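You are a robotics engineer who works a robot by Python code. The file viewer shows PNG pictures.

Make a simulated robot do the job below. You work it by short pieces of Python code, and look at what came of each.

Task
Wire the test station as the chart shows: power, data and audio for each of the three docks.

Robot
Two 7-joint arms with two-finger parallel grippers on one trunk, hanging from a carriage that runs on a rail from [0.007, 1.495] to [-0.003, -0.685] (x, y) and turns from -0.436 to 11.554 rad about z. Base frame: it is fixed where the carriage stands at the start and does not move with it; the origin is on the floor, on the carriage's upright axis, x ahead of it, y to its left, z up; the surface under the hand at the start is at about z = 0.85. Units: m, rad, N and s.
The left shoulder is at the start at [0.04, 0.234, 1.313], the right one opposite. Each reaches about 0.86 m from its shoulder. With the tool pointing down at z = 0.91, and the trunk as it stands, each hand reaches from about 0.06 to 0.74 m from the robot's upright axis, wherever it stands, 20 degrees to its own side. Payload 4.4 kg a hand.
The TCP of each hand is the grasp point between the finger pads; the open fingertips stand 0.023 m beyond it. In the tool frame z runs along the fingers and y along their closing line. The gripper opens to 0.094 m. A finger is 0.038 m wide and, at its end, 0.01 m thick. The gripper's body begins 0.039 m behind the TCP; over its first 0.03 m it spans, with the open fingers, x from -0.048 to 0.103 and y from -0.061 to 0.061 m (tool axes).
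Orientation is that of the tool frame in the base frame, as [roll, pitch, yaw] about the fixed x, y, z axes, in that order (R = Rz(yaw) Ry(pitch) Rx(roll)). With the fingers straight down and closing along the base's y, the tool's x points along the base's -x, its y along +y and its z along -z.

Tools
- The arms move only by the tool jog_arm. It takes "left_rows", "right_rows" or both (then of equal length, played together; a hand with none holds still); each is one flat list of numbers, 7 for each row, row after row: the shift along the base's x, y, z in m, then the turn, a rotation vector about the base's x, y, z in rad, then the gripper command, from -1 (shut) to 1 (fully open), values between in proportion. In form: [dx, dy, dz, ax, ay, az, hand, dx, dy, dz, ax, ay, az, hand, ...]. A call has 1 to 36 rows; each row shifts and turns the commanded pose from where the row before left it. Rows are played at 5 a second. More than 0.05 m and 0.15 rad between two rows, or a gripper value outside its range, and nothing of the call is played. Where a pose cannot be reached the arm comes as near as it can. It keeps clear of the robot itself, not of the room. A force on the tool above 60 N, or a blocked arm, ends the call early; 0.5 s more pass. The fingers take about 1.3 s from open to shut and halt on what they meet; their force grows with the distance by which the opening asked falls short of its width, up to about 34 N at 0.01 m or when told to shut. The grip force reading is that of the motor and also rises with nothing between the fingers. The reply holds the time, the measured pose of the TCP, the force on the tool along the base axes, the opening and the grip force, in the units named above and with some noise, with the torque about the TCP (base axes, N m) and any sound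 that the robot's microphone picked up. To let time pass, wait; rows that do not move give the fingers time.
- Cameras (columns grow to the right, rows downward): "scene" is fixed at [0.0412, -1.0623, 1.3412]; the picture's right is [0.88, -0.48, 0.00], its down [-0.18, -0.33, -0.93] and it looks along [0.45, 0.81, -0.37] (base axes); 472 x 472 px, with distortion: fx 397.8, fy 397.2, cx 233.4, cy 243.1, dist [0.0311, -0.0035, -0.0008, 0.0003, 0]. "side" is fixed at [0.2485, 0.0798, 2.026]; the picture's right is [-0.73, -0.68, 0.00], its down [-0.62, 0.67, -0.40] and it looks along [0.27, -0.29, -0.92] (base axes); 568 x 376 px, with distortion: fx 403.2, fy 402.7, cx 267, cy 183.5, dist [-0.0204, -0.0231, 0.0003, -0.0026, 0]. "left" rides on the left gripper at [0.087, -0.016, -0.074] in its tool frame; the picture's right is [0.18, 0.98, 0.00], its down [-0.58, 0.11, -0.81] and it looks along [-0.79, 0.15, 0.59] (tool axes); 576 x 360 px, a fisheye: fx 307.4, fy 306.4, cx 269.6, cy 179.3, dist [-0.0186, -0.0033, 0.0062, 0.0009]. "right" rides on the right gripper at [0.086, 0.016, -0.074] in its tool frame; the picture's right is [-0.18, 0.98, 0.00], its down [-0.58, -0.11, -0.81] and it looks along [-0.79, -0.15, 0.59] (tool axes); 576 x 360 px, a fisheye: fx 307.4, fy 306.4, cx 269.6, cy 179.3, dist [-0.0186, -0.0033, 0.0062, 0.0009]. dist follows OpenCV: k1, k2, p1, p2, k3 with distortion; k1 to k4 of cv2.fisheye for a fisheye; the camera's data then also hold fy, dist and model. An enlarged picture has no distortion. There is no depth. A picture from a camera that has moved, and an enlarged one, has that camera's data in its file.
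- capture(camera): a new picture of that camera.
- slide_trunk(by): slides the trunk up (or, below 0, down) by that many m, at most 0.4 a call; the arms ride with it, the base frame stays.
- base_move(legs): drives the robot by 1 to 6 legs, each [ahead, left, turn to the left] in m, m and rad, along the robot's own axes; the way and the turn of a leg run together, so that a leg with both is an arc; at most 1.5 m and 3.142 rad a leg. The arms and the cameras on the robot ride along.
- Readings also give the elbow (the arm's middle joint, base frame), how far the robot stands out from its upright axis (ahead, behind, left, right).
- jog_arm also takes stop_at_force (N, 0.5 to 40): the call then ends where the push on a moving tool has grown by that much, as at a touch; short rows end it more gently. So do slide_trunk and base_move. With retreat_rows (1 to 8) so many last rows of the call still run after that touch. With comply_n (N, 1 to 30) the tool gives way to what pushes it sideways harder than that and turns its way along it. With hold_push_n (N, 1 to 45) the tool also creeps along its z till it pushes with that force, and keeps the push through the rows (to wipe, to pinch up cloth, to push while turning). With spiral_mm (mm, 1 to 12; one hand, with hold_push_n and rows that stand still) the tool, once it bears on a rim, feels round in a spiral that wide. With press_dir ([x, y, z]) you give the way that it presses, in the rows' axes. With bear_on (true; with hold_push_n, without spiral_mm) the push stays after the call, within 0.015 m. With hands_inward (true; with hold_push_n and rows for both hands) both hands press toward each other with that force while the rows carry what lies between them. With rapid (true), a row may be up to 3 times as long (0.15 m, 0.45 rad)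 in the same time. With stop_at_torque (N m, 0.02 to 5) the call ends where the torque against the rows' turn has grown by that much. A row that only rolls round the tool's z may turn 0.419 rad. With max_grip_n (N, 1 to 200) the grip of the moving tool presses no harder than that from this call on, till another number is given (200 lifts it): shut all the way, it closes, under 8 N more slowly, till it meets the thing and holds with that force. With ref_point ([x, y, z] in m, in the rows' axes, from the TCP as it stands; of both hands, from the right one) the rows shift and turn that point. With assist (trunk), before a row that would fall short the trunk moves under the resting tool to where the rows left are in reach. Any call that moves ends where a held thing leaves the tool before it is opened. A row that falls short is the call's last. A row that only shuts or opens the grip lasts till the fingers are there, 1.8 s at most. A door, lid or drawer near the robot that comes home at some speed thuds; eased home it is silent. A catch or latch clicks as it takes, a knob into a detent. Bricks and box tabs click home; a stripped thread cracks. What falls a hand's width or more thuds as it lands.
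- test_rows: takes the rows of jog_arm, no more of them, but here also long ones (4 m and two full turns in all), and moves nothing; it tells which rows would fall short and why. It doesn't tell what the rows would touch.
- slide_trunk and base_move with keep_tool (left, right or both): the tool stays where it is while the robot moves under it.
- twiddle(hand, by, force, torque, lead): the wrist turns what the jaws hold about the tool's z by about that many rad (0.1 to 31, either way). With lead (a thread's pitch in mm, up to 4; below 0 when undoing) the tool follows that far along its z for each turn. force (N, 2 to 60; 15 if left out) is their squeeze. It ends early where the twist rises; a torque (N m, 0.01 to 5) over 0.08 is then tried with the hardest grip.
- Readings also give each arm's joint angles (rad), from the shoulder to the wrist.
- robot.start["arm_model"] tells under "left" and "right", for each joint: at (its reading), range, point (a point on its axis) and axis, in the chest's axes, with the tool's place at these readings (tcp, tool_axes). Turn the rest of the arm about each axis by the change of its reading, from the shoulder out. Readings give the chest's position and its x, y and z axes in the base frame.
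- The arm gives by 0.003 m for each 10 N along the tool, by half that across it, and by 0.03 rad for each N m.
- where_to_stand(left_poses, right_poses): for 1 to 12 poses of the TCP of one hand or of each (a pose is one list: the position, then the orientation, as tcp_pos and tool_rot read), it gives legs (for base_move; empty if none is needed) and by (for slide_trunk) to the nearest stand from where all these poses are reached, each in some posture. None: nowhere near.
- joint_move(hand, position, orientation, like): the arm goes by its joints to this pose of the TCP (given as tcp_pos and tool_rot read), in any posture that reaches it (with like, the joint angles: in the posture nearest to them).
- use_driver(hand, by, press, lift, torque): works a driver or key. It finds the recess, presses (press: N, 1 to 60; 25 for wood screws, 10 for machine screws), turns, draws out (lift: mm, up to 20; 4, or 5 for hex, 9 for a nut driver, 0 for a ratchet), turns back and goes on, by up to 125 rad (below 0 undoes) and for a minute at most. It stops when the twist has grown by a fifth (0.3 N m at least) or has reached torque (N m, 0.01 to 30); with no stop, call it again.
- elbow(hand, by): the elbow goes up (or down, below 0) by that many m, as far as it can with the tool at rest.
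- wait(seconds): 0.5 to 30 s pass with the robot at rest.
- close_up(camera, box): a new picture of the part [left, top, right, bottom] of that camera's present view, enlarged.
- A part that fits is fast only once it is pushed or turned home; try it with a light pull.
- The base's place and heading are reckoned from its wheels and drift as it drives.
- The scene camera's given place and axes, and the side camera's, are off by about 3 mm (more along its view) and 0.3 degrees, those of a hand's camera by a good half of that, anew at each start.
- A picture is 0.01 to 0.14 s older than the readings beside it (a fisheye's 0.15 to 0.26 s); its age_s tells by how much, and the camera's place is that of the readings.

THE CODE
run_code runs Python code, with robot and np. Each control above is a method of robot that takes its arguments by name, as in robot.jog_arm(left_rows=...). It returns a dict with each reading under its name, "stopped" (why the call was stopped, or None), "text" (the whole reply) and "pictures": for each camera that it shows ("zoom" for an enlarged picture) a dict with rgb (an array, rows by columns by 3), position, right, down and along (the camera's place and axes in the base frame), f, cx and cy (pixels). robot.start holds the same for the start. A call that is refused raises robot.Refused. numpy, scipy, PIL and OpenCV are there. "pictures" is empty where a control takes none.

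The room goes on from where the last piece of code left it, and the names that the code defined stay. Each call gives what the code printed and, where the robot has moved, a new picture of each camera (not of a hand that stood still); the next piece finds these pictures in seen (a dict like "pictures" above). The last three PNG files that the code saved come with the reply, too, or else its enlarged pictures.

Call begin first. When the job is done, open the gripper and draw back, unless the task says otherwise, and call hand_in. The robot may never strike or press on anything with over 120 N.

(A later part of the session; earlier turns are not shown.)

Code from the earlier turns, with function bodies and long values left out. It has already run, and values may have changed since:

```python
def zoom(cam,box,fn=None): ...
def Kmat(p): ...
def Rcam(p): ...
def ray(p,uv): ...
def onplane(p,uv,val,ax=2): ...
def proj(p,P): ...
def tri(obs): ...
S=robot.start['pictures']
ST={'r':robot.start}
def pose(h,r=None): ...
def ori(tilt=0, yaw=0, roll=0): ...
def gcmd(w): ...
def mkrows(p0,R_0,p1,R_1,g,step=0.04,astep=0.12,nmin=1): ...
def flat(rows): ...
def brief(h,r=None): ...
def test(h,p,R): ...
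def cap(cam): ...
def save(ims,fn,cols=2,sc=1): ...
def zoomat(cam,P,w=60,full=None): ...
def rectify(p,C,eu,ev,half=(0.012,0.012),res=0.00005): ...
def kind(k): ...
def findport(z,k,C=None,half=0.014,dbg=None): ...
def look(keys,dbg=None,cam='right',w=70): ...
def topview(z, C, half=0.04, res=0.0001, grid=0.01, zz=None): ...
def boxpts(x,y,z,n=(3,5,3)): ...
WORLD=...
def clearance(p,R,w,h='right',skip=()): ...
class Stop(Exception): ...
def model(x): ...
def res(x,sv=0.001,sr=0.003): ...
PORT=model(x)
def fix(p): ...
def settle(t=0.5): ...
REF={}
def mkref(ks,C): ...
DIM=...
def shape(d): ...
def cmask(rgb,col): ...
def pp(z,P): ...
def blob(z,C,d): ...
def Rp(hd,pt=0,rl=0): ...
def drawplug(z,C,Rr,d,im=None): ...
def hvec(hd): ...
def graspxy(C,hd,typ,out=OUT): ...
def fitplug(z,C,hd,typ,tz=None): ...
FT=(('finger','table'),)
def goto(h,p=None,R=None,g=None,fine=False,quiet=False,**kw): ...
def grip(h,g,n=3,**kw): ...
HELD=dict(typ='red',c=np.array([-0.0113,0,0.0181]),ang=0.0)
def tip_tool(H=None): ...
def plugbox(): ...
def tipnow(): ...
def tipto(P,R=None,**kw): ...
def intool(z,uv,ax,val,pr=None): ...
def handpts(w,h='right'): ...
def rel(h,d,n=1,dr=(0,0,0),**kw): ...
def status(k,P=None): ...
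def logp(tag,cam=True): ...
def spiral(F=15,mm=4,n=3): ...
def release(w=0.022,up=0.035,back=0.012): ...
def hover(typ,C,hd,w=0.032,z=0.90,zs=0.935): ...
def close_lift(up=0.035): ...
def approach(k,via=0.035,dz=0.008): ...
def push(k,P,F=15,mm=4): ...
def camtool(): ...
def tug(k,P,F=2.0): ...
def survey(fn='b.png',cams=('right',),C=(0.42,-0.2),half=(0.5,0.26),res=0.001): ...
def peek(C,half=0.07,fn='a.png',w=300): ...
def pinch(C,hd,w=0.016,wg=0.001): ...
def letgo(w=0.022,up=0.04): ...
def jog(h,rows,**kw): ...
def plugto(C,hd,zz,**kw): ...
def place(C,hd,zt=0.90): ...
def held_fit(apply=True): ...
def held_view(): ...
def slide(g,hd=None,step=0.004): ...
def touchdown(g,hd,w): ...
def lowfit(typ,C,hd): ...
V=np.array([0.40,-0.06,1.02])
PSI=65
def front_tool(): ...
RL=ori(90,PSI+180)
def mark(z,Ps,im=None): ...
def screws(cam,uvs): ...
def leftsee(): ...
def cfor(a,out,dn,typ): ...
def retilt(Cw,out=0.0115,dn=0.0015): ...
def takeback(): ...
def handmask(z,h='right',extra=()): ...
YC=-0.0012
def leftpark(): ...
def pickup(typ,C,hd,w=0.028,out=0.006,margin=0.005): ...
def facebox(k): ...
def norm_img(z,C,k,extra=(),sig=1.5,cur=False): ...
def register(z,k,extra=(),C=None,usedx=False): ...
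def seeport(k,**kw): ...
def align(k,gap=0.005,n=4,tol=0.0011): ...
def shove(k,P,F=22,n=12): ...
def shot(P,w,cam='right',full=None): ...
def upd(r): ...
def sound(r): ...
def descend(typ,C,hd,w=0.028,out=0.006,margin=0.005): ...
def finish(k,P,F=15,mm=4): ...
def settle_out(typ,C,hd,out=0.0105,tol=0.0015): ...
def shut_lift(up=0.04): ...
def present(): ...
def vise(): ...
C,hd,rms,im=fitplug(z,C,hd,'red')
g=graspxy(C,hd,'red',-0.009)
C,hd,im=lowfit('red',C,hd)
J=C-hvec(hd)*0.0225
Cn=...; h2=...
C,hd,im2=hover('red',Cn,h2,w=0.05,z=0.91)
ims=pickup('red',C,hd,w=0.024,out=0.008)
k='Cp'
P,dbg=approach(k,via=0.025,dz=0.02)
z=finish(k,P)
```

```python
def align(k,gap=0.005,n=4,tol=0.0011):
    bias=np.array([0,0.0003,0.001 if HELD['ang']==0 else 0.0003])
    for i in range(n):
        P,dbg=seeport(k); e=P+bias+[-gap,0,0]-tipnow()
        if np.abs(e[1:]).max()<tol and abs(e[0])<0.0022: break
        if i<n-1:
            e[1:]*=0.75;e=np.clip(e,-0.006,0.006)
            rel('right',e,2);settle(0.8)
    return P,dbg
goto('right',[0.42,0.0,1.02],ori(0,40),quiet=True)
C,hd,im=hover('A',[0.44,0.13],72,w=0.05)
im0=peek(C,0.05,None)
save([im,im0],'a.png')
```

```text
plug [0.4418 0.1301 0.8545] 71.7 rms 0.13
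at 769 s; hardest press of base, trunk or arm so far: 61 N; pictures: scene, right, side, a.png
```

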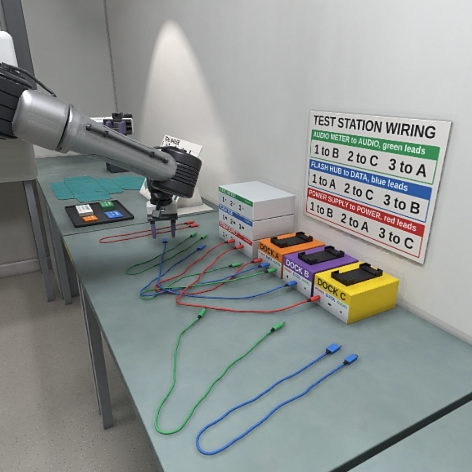

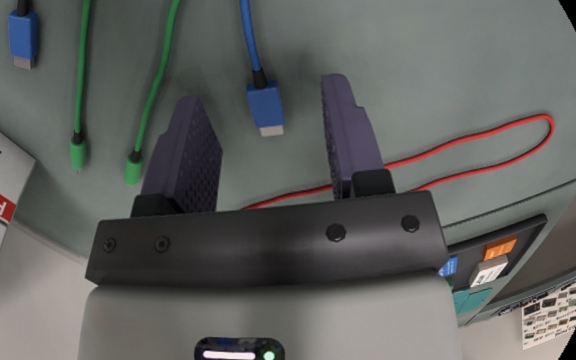

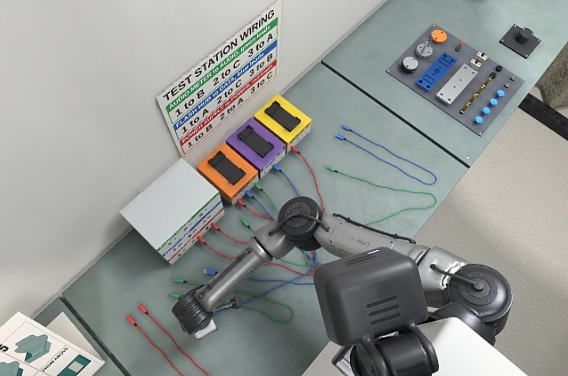

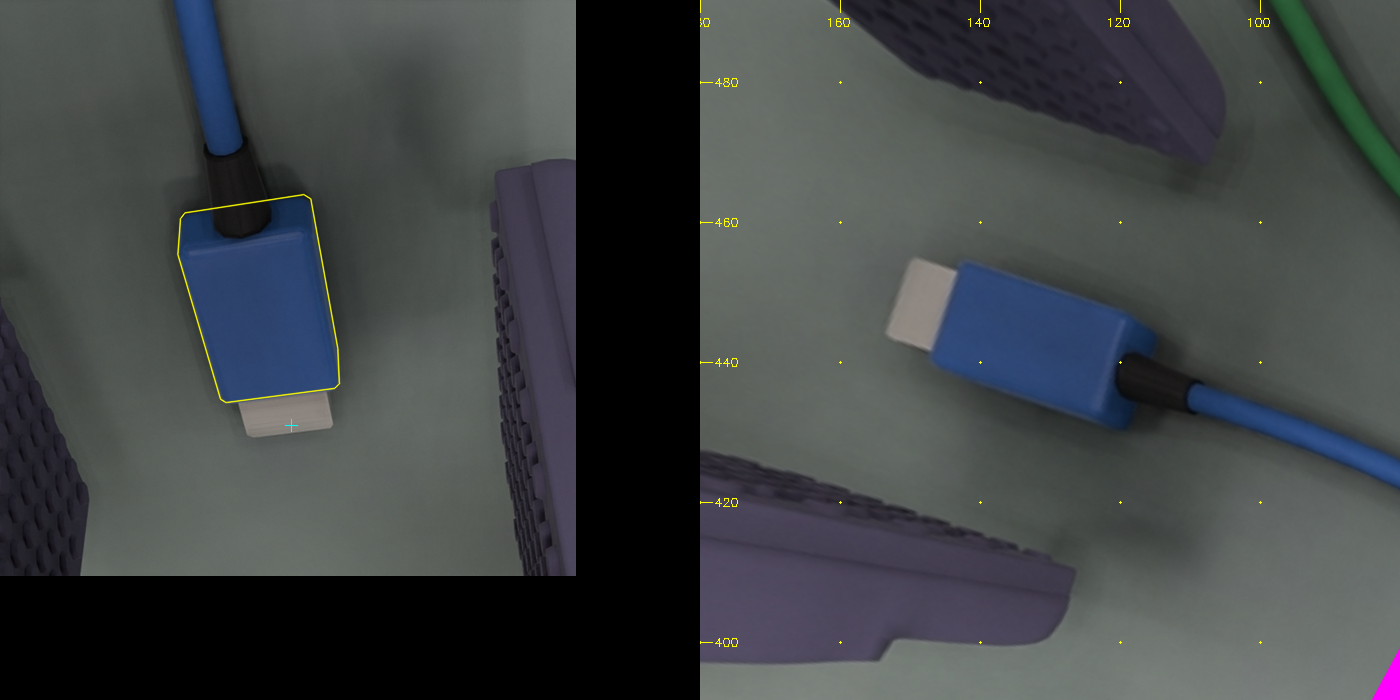

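```python
C,hd,im=descend('A',C,hd,w=0.030,out=0.0105)
C,hd,im=settle_out('A',C,hd)
im2=shut_lift()
R=ori(0,PSI);goto('right',V-R.apply(front_tool()),R,step=0.025,quiet=True)
present()
a,b,im3=leftsee()
p,R=pose('right');z=shot(tipnow(),60,'left')
save([im,im2,im3,z],'a.png')
```

```text
low: tool [-12.1  -1.3  26.4] out 5.3 hd 71.4 rms 0.27
  low: tool [-16.1  -3.1  25.2] out 9.3 hd 71.5 rms 0.23
  low: tool [-19.4  -2.3  26.9] out 12.6 hd 71.8 rms 0.17
right t=775.5 [0.4361 0.1091 0.8736] tilt/roll/yaw [ 0.1 -0.  71.5] F [0.0, -0.4, 2.5] w 0.0297 g 0.0 
  down: tool [-17.5  -1.8  19. ] out 10.7 hd 71.1 rms 0.27
right t=779.2 [0.432  0.1084 0.9123] tilt/roll/yaw [-0.1 -0.  71. ] F [0.1, 1.5, 0.7] w 0.015 g 33.9 
  held dz -0.2 mm
  left sees offset [-1.7 -0.8] plug in left tool [ 2.9  0.9 60.8] kin [ 2.1 -0.8 60.8]
at 789 s; hardest press of base, trunk or arm so far: 61 N; pictures: scene, right, left, side, a.png
```

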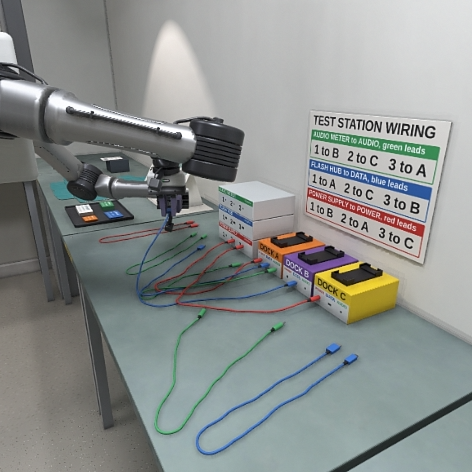

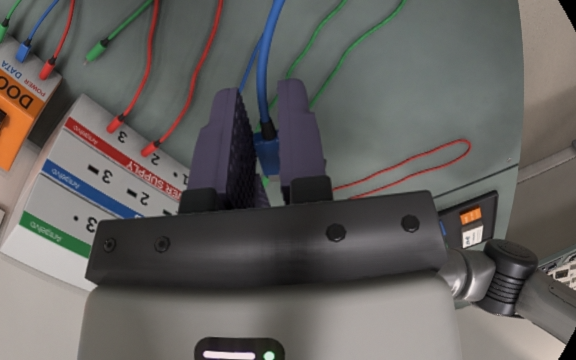

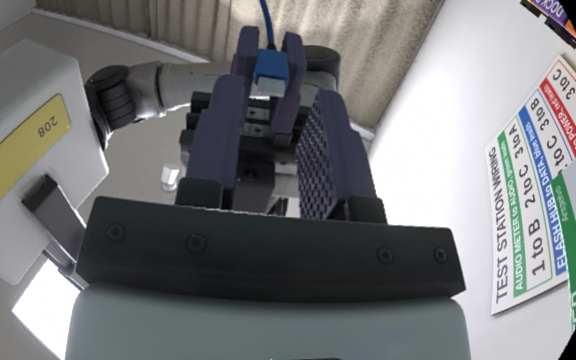

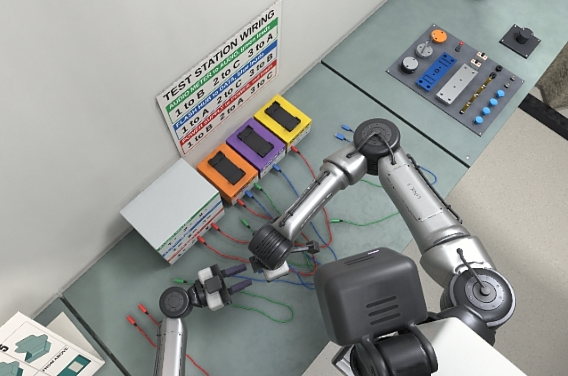

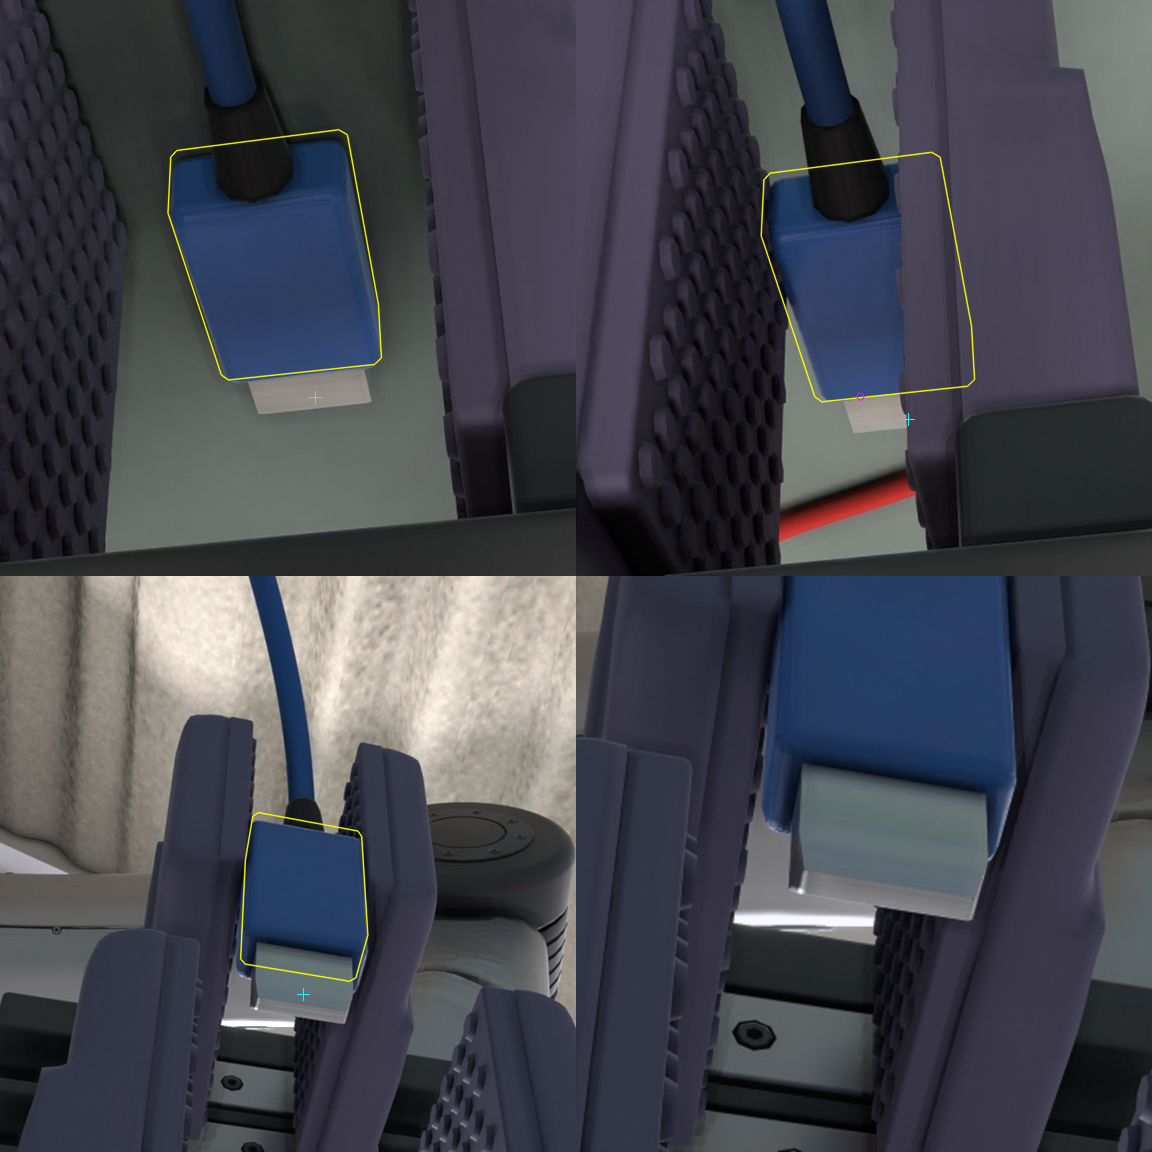

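```python
Cw,ims=vise()
save(ims,'a.png')
```

```text
left sees offset [-1.7 -0.8] plug in left tool [ 2.9  0.9 60.8] kin [ 2.1 -0.8 60.8]
  left sees offset [-2.8  0.3] plug in left tool [ 0.5  5.  25.9] kin [ 0.8  2.2 25.9]
  left engaged mm 9.3 of out 10.7 stopped in row 16 (left hand): the force on the tool changed by as much as was asked (hand on the other arm); the commanded pose now lies on the row's line, as far along as the tool got
left t=798.6 [ 0.4042 -0.0461  1.02  ] tilt/roll/yaw [  89.7    0.1 -114.7] F [1.1, -1.5, -0.5] w 0.015 g 34.1 
right t=798.6 [ 0.3855 -0.0867  1.0386] tilt/roll/yaw [ 0.1  0.1 65.1] F [-1.9, 1.2, 0.2] w 0.015 g 33.4 
right t=808.0 [ 0.3803 -0.0944  1.0322] tilt/roll/yaw [22.  -0.2 65.2] F [0.8, 0.5, -0.8] w 0.0268 g 0.0 
left t=808.0 [ 0.4038 -0.0459  1.02  ] tilt/roll/yaw [  89.7    0.1 -114.5] F [-0.4, 0.1, 0.0] w 0.015 g 34.0 
  c [-19.7255  -2.5286  23.7388] wanted [-18.8213   0.      20.7707]
at 808 s; hardest press of base, trunk or arm so far: 61 N; pictures: scene, right, left, side, a.png
```

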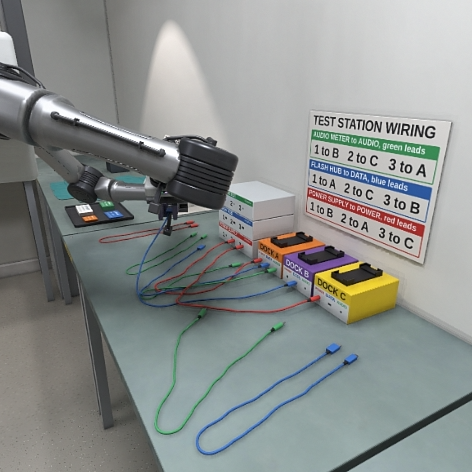

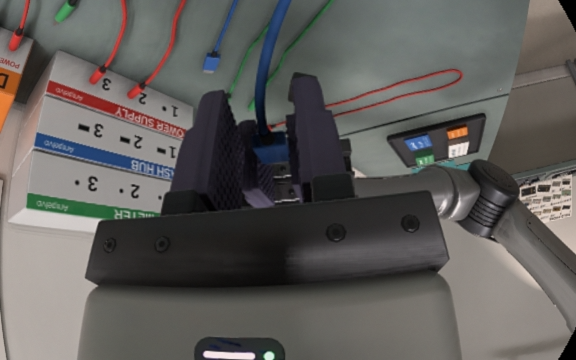

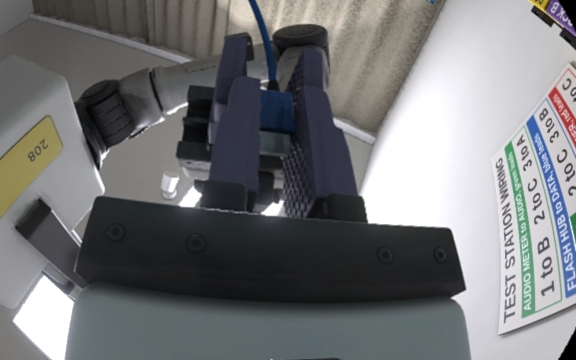

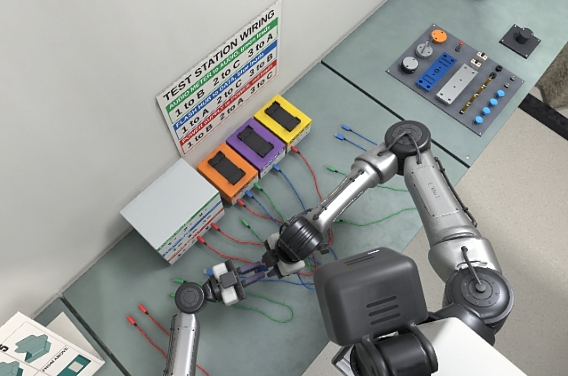

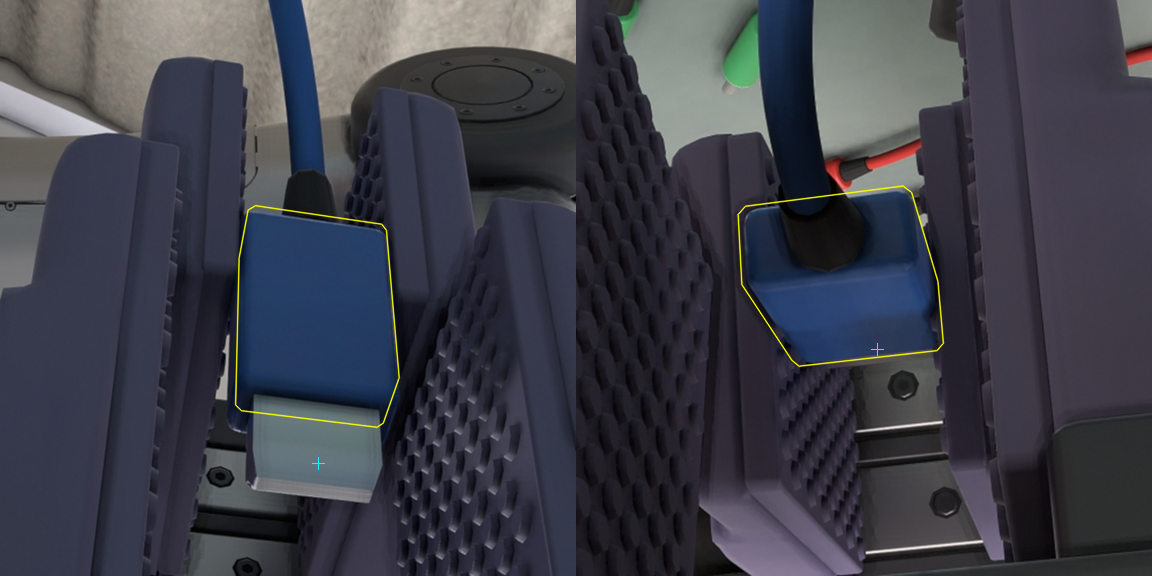

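```python
def deepen(Cw,dz=0.003):
    p,R=pose('right');rel('right',R.apply([0,HELD['c'][1]-YC,0])+[0,0,-dz],2);settle(0.8)
    z=shot(Cw,110);p,R=z['tcp']['right'];HELD['c']=R.inv().apply(Cw-p);print('  c',HELD['c']*1000)
    return drawplug(z,Cw,Rp(PSI),DIM[HELD['typ']])
def tostack(k):
    tipto([0.52,PORT[k][1]-0.005,max(0.99,PORT[k][2]+0.04)],ori(HELD['ang'],20),step=0.025,quiet=True)
    tipto([0.585,PORT[k][1],PORT[k][2]+0.03],ori(HELD['ang'],0),step=0.02,quiet=True)
    return approach(k,via=0.02,dz=0.008)
im0=deepen(Cw)
HELD['c'][1]=YC
im=takeback();im2=held_fit();leftpark()
k='d3';P,dbg=tostack(k)
save([im0,im,im2],'a.png',3);save([dbg],'b.png')
```

```text
c [-19.5679  -1.8469  18.9929]
right t=812.3 [ 0.382  -0.0951  1.0277] tilt/roll/yaw [22.  -0.2 65.2] F [1.1, 0.2, 0.8] w 0.0146 g 34.4 
left t=812.3 [ 0.4037 -0.0458  1.02  ] tilt/roll/yaw [  89.6    0.1 -114.8] F [-1.1, -0.2, -0.1] w 0.015 g 34.5 
  left sees offset [-1.9  5. ] plug in left tool [-2.6  3.9 28.5] kin [ 2.4  2.  28.6]
  held dz 0.7 mm
  port d3 shift [ 0.1 -0.3  1. ] port-tip mm [ 6.4 -0.4  0.4] {'ny': 8156, 'nz': 18780, 'cy': 0.85, 'cz': 0.95}
at 827 s; hardest press of base, trunk or arm so far: 61 N; pictures: scene, right, left, side, a.png, b.png
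```

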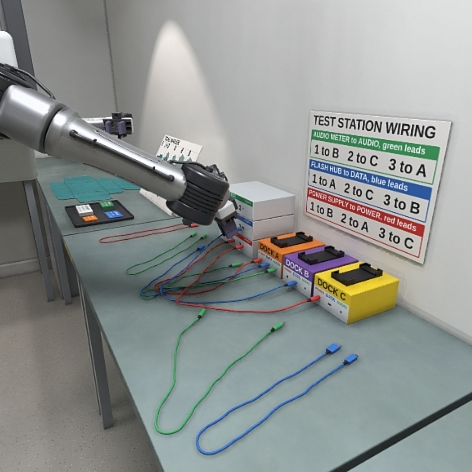

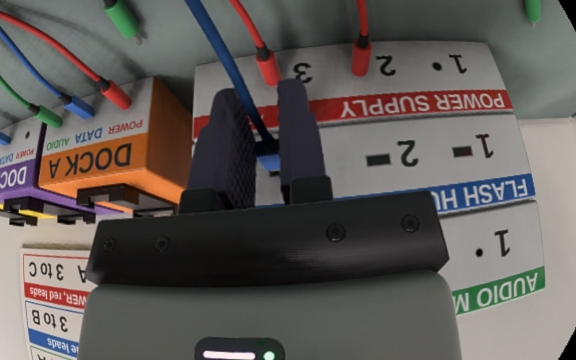

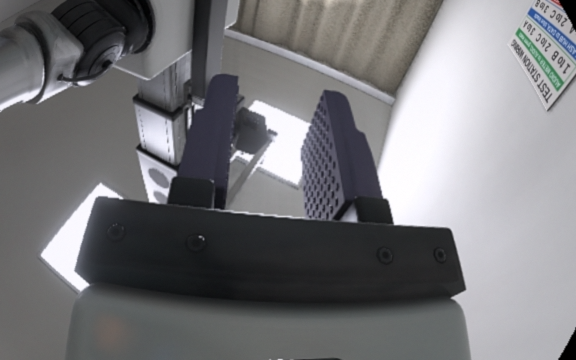

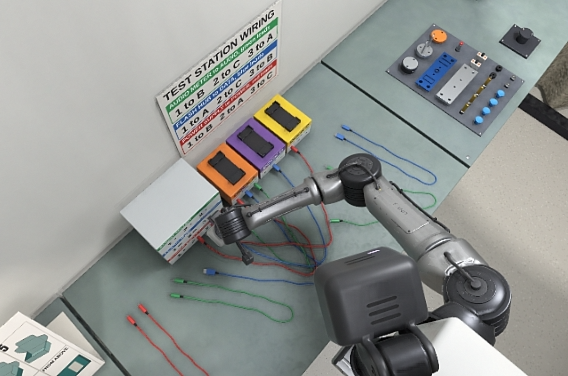

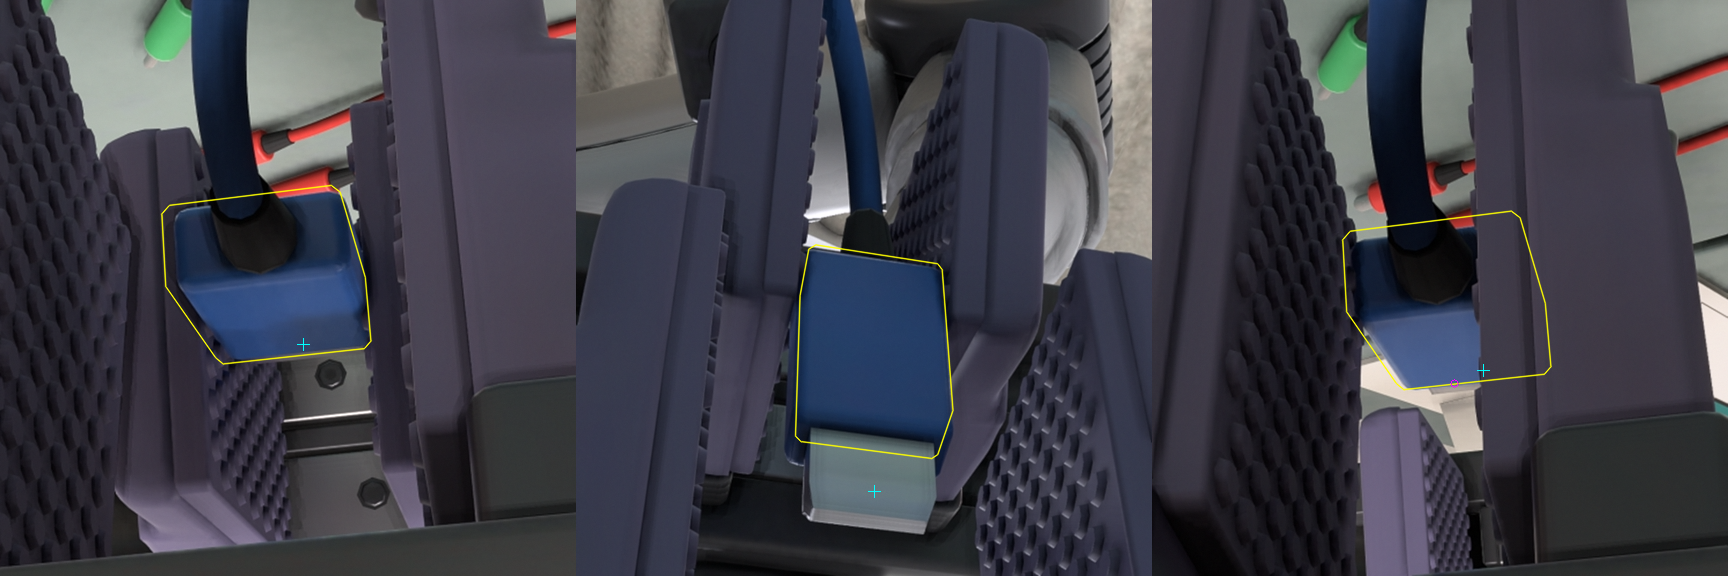

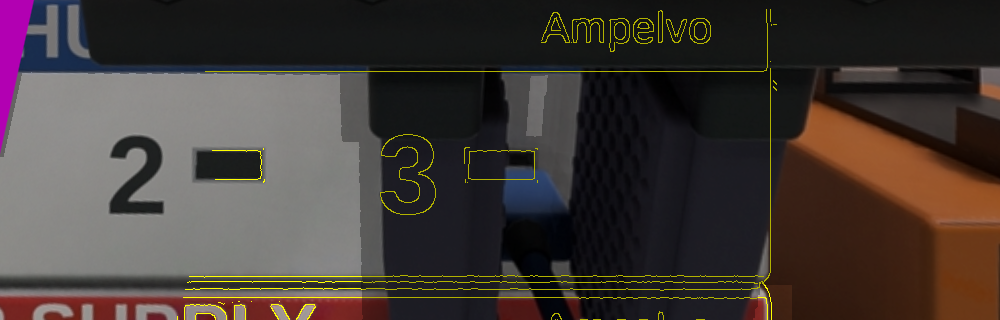

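```python
z=finish('d3',P,F=18)
if z is not None:
    goto('right',[0.45,-0.1,1.1],ori(-15,0),g=1,quiet=True)
    goto('right',[0.42,-0.28,1.14],ori(-25,0),g=1,quiet=True);save([z],'a.png');survey('c.png',cams=('scene',),half=(0.5,0.3),C=(0.38,-0.2))
```

```text
!! 829.8 heard: snap
   >> the right tool went since the first touch: [0.0084, 0.0003, 0.0012]
   stopped in row 3 (right hand): it sank and bears again, or is held from two sides; the commanded pose is now the measured one
  tip-port mm [ 1.5 -0.   0.3] F [-4.3, 0.2, 0.1] T [-0.01, 0.08, -0.03] w 0.0146
  port d3 shift [0.1 0.8 0.9] port-tip mm [-3.3 -0.8  0.3] {'ny': 8617, 'nz': 21858, 'cy': 0.55, 'cz': 0.89}
at 841 s; hardest press of base, trunk or arm so far: 61 N; pictures: scene, right, side, a.png, c.png
```

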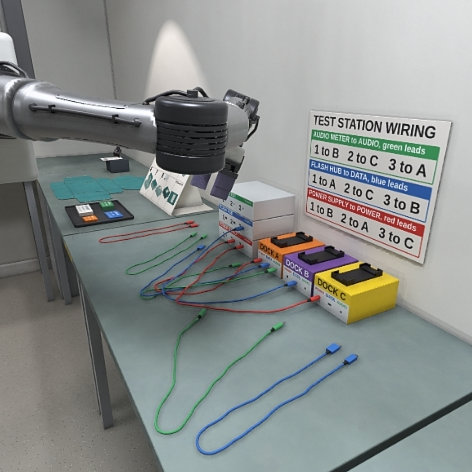

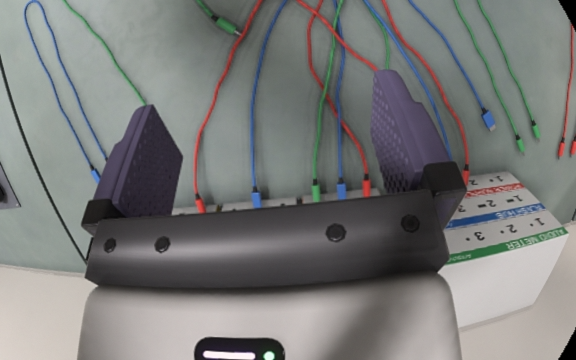

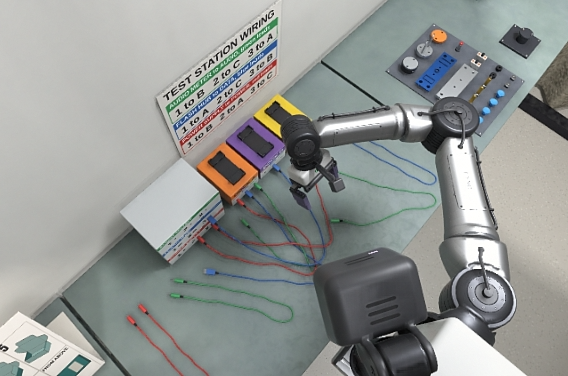

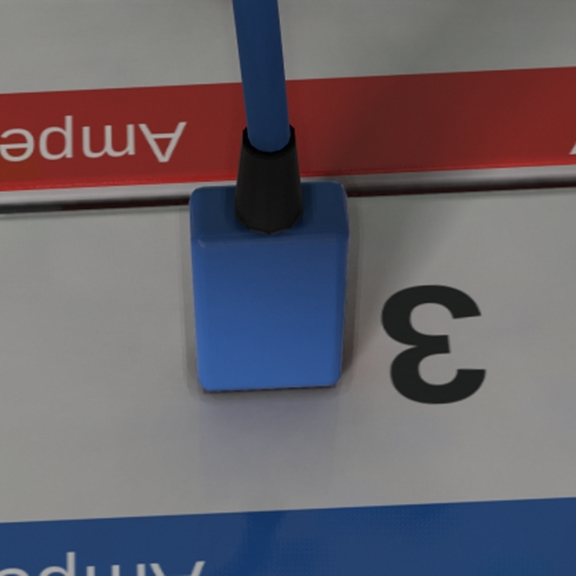

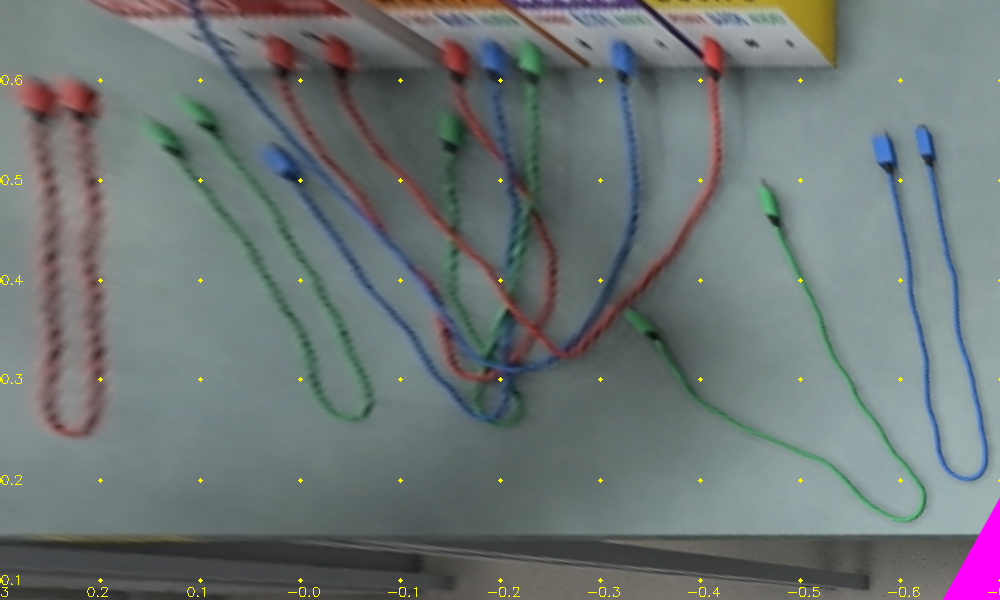

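```python
for k in ('a1','a2','a3'):
    z,A=REF[k];o=z['position'];A2=o+(A-o)*((0.6178-o[0])/(A[0]-o[0]))
    PORT[k]=PORT[k]+(A2-A)*[1,0,1];REF[k]=(z,A2);print(k,PORT[k])
def approach(k,via=0.035,dz=0.008):
    gap=0.009 if k[0] in 'pd' else 0.0055
    tipto(PORT[k]+[-via,0,dz],quiet=True,skip=FT,margin=0.002)
    tipto(PORT[k]+[-gap-0.003,0,0],quiet=True,skip=FT,margin=0.002,step=0.01)
    return align(k,gap)
goto('right',[0.42,-0.15,1.12],ori(0,0),quiet=True)
r=upd(robot.base_move(legs=[[0,0.15,0]]));r=settle(1.0);print(r['stopped'],r['robot x, y, heading'],r['chest position']);brief('right');brief('left')
def check(ks):
    settle();f=cap('right')
    for k in ks:
        zz=shot(PORT[k],70,full=f); d=findport(zz,k)
        print(k,None if d is None else ((d[0]-PORT[k])*1000).round(1))
goto('right',[0.55,0.0,0.99],ori(20,0),quiet=True);check(['d1','d2','a1','a2'])
print(test('right',[0.575,0.213,0.875],ori(0,0)),test('right',[0.575,0.255,0.875],ori(0,0)))
```

```text
a1 [0.6178 0.0254 0.9958]
a2 [ 0.6178 -0.0294  0.9957]
a3 [ 0.6178 -0.0842  0.9958]
None [-0.001, 0.1528, 0.002] [0.0008, 0.1504, 1.3125]
right t=845.7 [ 0.4201 -0.0012  1.1208] tilt/roll/yaw [-0.   0.1  0.1] F [-0.9, -0.7, 0.4] w 0.0936 g 0.1 
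left t=845.7 [0.3776 0.5305 1.1985] tilt/roll/yaw [  90.     0.1 -115.2] F [0.5, -0.2, 0.3] w 0.0318 g 0.1 
d1 [ 0.  -0.7 -0.1]
d2 [ 0.  -0.9 -0.2]
a1 None
a2 None
every row is in reach every row is in reach
at 848 s; hardest press of base, trunk or arm so far: 61 N; pictures: scene, right, left, side, 1672_zoom.png, 1673_zoom.png, 1674_zoom.png
```

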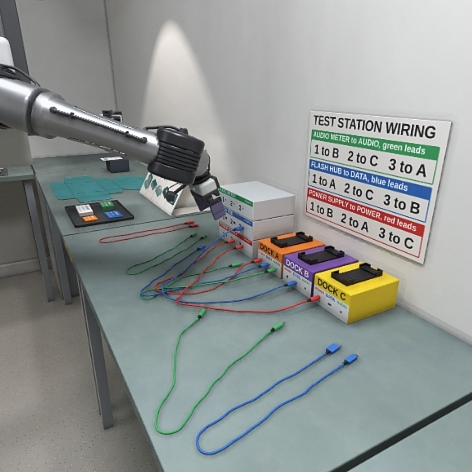

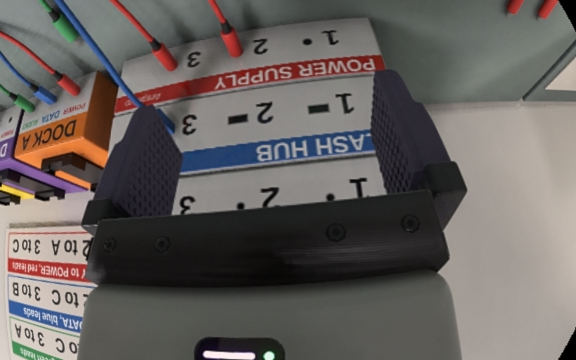

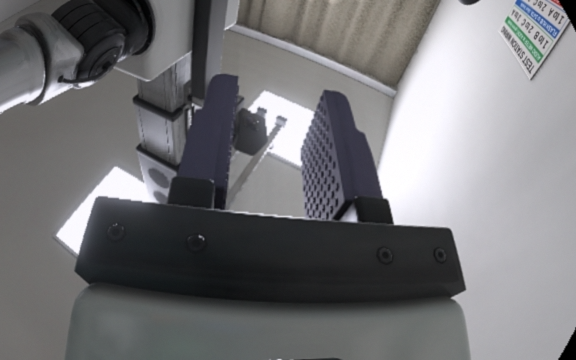

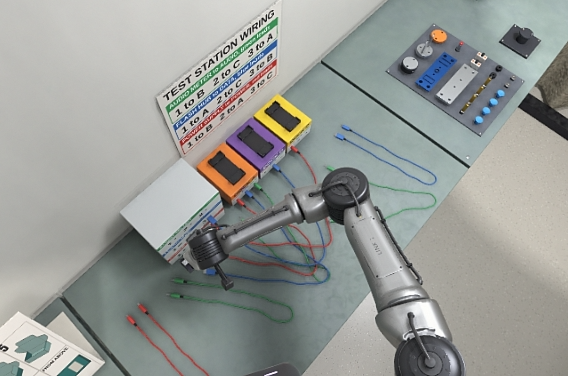

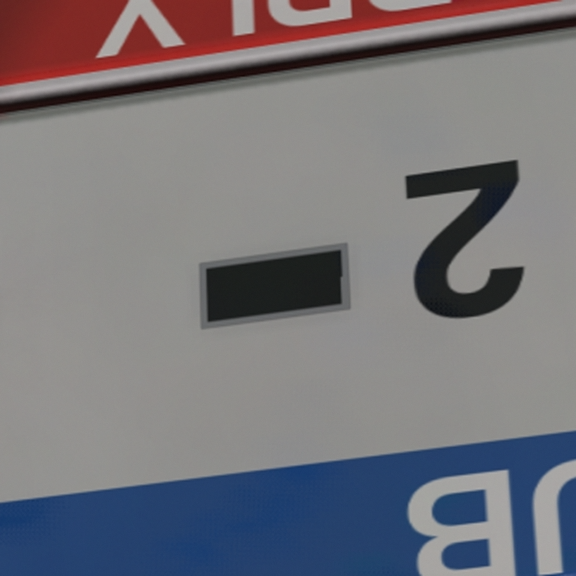

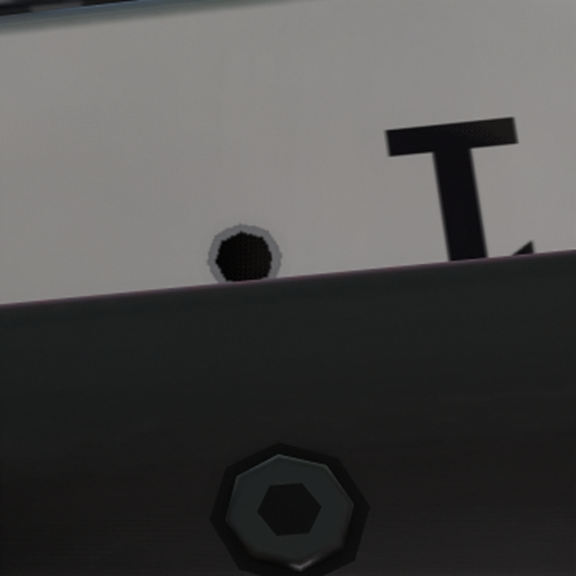

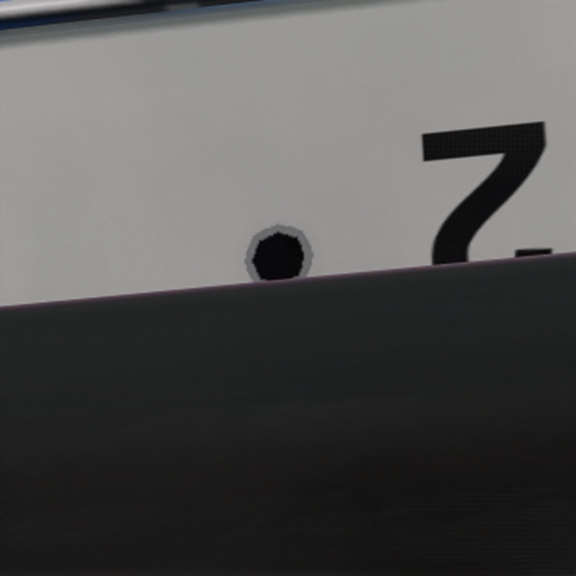

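```python
WORLD['stack'][0][0]=0.616;WORLD['docks'][0][0]=0.616
print('sign foot',onplane(S['scene'],[(172,216),(213,208),(140,193)],0.85))
V=np.array([0.40,0.07,1.02])
def leftpark(): goto('left',V+[-0.02,0.44,0.18],RL,quiet=True)
goto('right',[0.52,0.05,1.02],ori(0,0),quiet=True)
C,hd,im=hover('red',[0.588,0.213],0,w=0.034)
C,hd,im=descend('red',C,hd,w=0.026,out=0.0105)
C,hd,im=settle_out('red',C,hd)
im2=shut_lift()
goto('right',[0.47,0.15,1.0],ori(0,10),step=0.025,quiet=True)
R=ori(0,PSI);goto('right',V-R.apply(front_tool()),R,step=0.025,quiet=True)
save([im,im2],'a.png')
```

```text
sign foot [[0.5531 0.3702 0.85  ]
 [0.7431 0.3895 0.85  ]
 [0.5455 0.7763 0.85  ]]
plug [0.5868 0.2165 0.8558] 0.7 rms 0.08
  low: tool [-13.2  -1.6  22.6] out 6.7 hd 0.2 rms 0.11
  low: tool [-18.   -2.3  24.1] out 11.5 hd 0.0 rms 0.06
right t=858.8 [0.5673 0.2181 0.8725] tilt/roll/yaw [-0.  -0.1  0.3] F [-0.5, -2.1, 3.0] w 0.0258 g 0.0 
  down: tool [-17.5  -2.   17.8] out 11.0 hd 0.2 rms 0.07
right t=862.7 [0.5661 0.2181 0.9122] tilt/roll/yaw [ 0.1 -0.1 -0.3] F [0.1, -0.3, -0.1] w 0.0095 g 33.9 
  held dz 0.3 mm
at 867 s; hardest press of base, trunk or arm so far: 61 N; pictures: scene, right, side, a.png
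```

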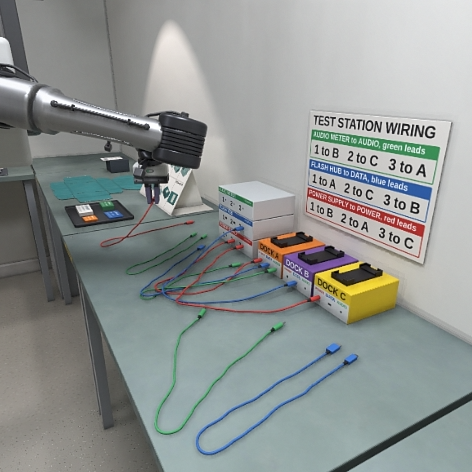

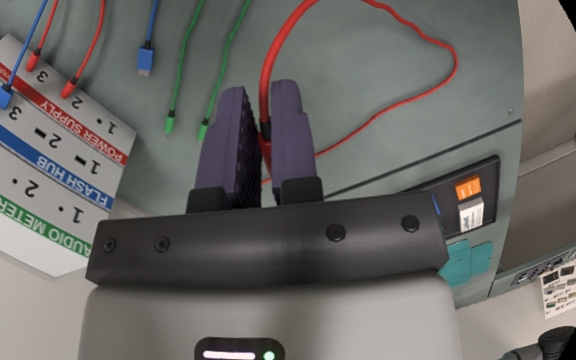

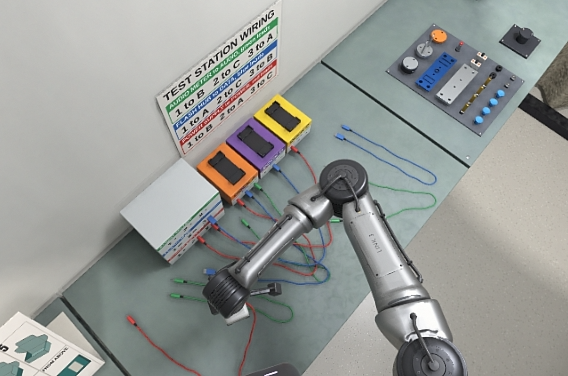

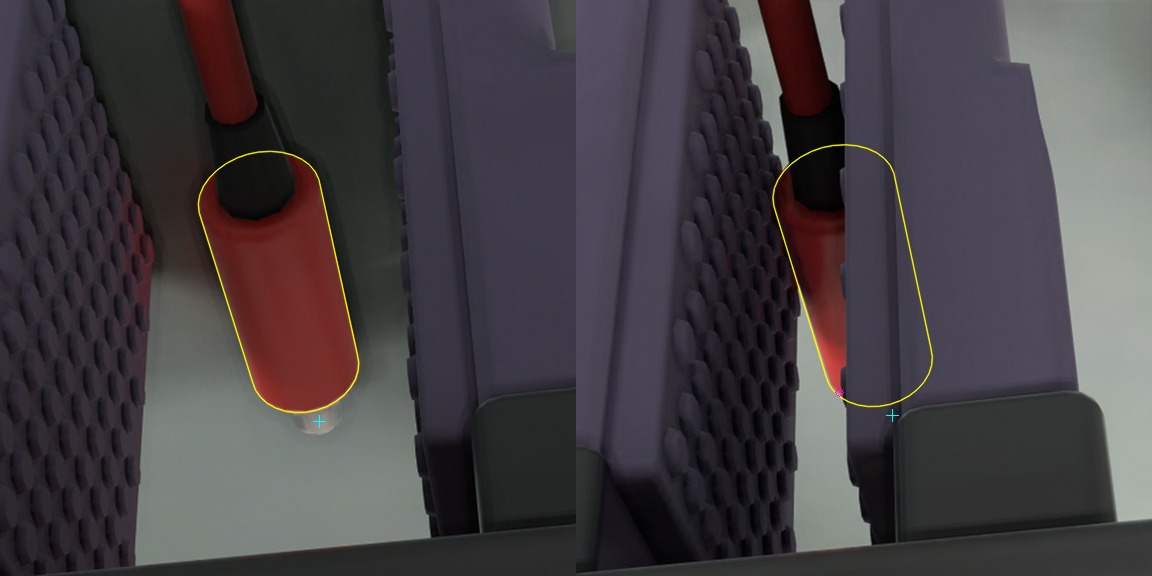

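```python
WORLD['sign']=([0.59,0.355,0],[0.8,0.8,1.09]);WORLD['sign2']=([0.545,0.355,0],[0.8,0.8,0.96])
present()
Cw,ims=vise()
save(ims,'a.png')
```

```text
Traceback (most recent call last):
  File "code85", line 3, in <module>
    present()
    ~~~~~~~^^
  File "code65", line 14, in present
    goto('left',V+hvec(PSI)*0.13+[0,0.05,0.05],RL,g=gcmd(0.04),quiet=True)
    ~~~~^^^^^^^^^^^^^^^^^^^^^^^^^^^^^^^^^^^^^^^^^^^^^^^^^^^^^^^^^^^^^^^^^^
  File "code18", line 4, in goto
    r=_goto(h,p,R,g,quiet=True,**kw)
  File "code12", line 33, in goto
    if c[0]<min(margin,c0-0.0005): raise Stop('clearance %s at t=%.2f'%(c,t))
                                   ^^^^^^^^^^^^^^^^^^^^^^^^^^^^^^^^^^^^^^^^^^
Stop: clearance (0.0055, 'wrist', 'sign') at t=1.00
at 867 s; hardest press of base, trunk or arm so far: 61 N; pictures: none, as the robot has not moved
```

```python
V=np.array([0.365,0.04,1.02])
def present():
    R=ori(0,PSI);goto('right',V-R.apply(front_tool()),R,step=0.025,quiet=True)
    goto('left',V+hvec(PSI)*0.13+[0,0.03,0.05],RL,g=gcmd(0.04),quiet=True,margin=0.02)
    goto('left',V+hvec(PSI)*0.10,RL,quiet=True)
    goto('left',V+hvec(PSI)*0.05,RL,step=0.02,g=gcmd(DIM[HELD['typ']]['W']+0.012),quiet=True)
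present()
Cw,ims=vise()
save(ims,'a.png')
```

```text
left sees offset [-3.9  0.3] plug in left tool [ 0.7  5.5 60.7] kin [ 1.   1.6 60.8]
  left sees offset [-2.8  2.9] plug in left tool [-4.5  0.  25.9] kin [-1.6 -2.7 25.9]
  left engaged mm 9.6 of out 11.0 stopped in row 14 (left hand): the force on the tool changed by as much as was asked (hand on the other arm); the commanded pose now lies on the row's line, as far along as the tool got
left t=883.8 [0.3704 0.0543 1.0204] tilt/roll/yaw [  90.1    0.1 -114.8] F [-2.1, 0.9, 0.1] w 0.0099 g 33.6 
right t=883.8 [0.3521 0.0146 1.0395] tilt/roll/yaw [ 0.2 -0.1 64.9] F [2.6, -0.7, 0.3] w 0.0095 g 34.7 
right t=893.2 [0.35   0.0084 1.0334] tilt/roll/yaw [22.  -0.1 65.1] F [-0.2, 0.1, -0.6] w 0.0215 g 0.1 
left t=893.2 [0.3715 0.0538 1.0202] tilt/roll/yaw [  90.1    0.1 -114.6] F [-0.6, -0.1, 0.3] w 0.0098 g 33.7 
  c [-17.4234  -0.0452  21.1826] wanted [-18.796    0.      20.7605]
at 893 s; hardest press of base, trunk or arm so far: 61 N; pictures: scene, right, left, side, a.png
```

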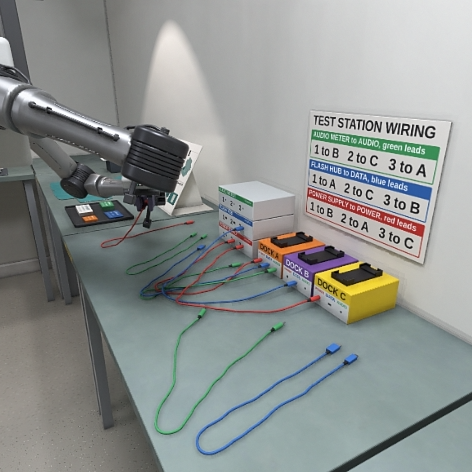

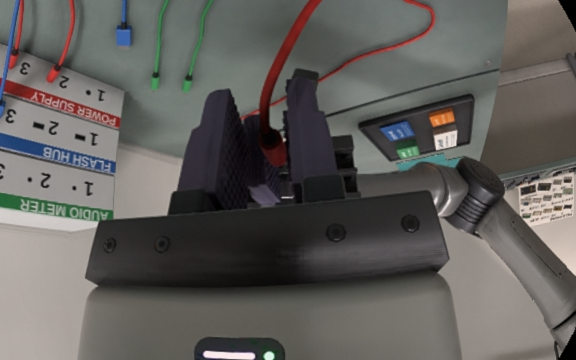

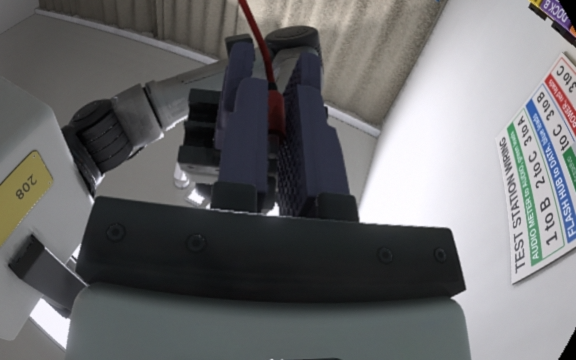

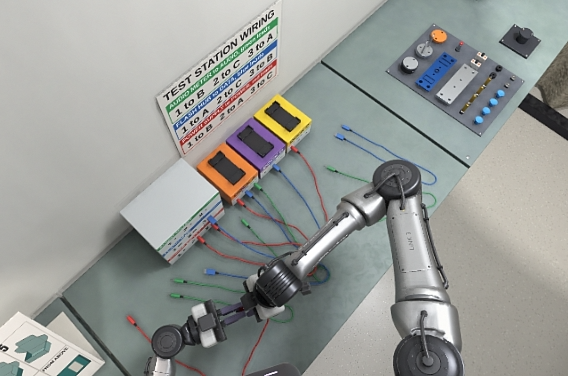

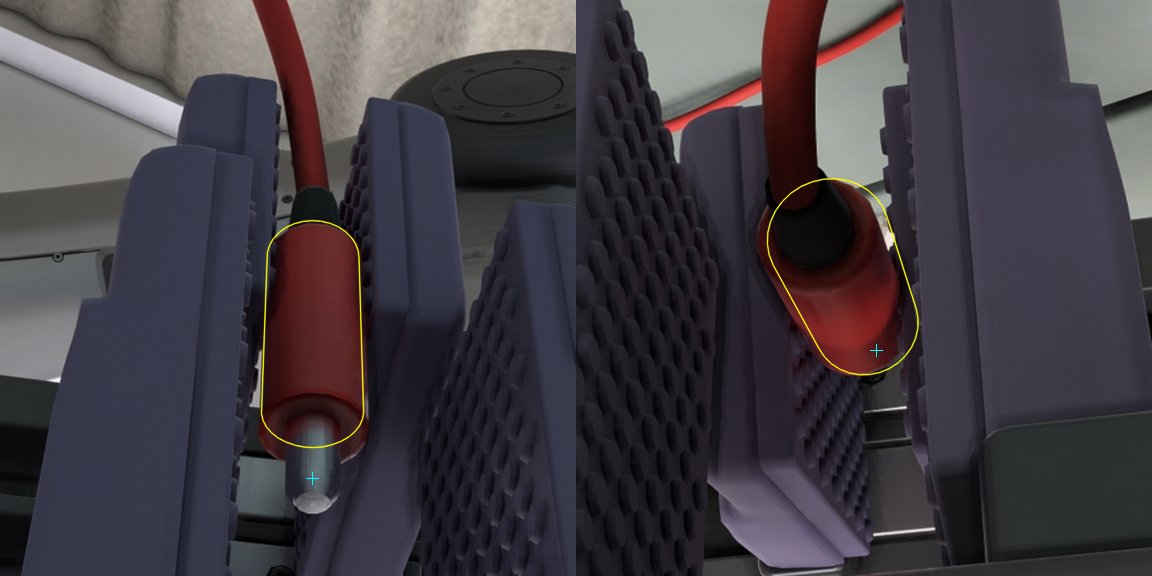

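```python
def leftpark(): goto('left',V+[0.0,0.44,0.20],RL,quiet=True,margin=0.02)
HELD['c'][1]=YC
im=takeback();leftpark()
k='p1';P,dbg=tostack(k)
z=finish(k,P)
if z is not None:
    goto('right',[0.49,0.02,0.97],ori(-5,20),g=1,quiet=True)
    save([z,peek([0.52,0.04],0.08,None)],'a.png')
```

```text
right t=896.1 [0.3514 0.0081 1.0339] tilt/roll/yaw [22.1 -0.1 64.7] F [-0.5, -0.2, -0.1] w 0.0095 g 33.7 
left t=896.1 [0.3716 0.0537 1.0202] tilt/roll/yaw [  90.1   -0.1 -114.5] F [0.3, -0.2, -0.2] w 0.0098 g 33.8 
  left sees offset [0.3 0.9] plug in left tool [-1.6  2.  25.8] kin [-0.7  2.3 25.8]
  port p1 shift [-0.  1. -1.] port-tip mm [12.6 -0.9 -1.9] {'ny': 3871, 'nz': 9213, 'cy': 0.88, 'cz': 0.97} 
  port p1 shift [-0.   0.2  0. ] port-tip mm [10.3 -0.9 -1.7] {'ny': 4044, 'nz': 9469, 'cy': 0.86, 'cz': 0.96} 
  port p1 shift [ 0.  -0.4 -0.6] port-tip mm [ 7.7 -1.4  0.4] {'ny': 3463, 'nz': 8826, 'cy': 0.88, 'cz': 0.96} 
  port p1 shift [0.  0.1 0.4] port-tip mm [ 8.6 -1.  -0.3] {'ny': 3660, 'nz': 8962, 'cy': 0.87, 'cz': 0.95} 
   !! 920.4 heard: snap
   >> the right tool went since the first touch: [0.0069, -0.0002, 0.0011]
   stopped in row 3 (right hand): it sank and bears again, or is held from two sides; the commanded pose is now the measured one
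  tip-port mm [ 7.5 -0.2  0.4] F [-3.8, 0.3, 0.2] T [0.0, 0.07, 0.0] w 0.0094
  port p1 shift [0.1 0.5 0.2] port-tip mm [-5.5 -0.4 -0.3] {'ny': 5106, 'nz': 12308, 'cy': 0.88, 'cz': 0.96}
at 930 s; hardest press of base, trunk or arm so far: 61 N; pictures: scene, right, left, side, a.png
```

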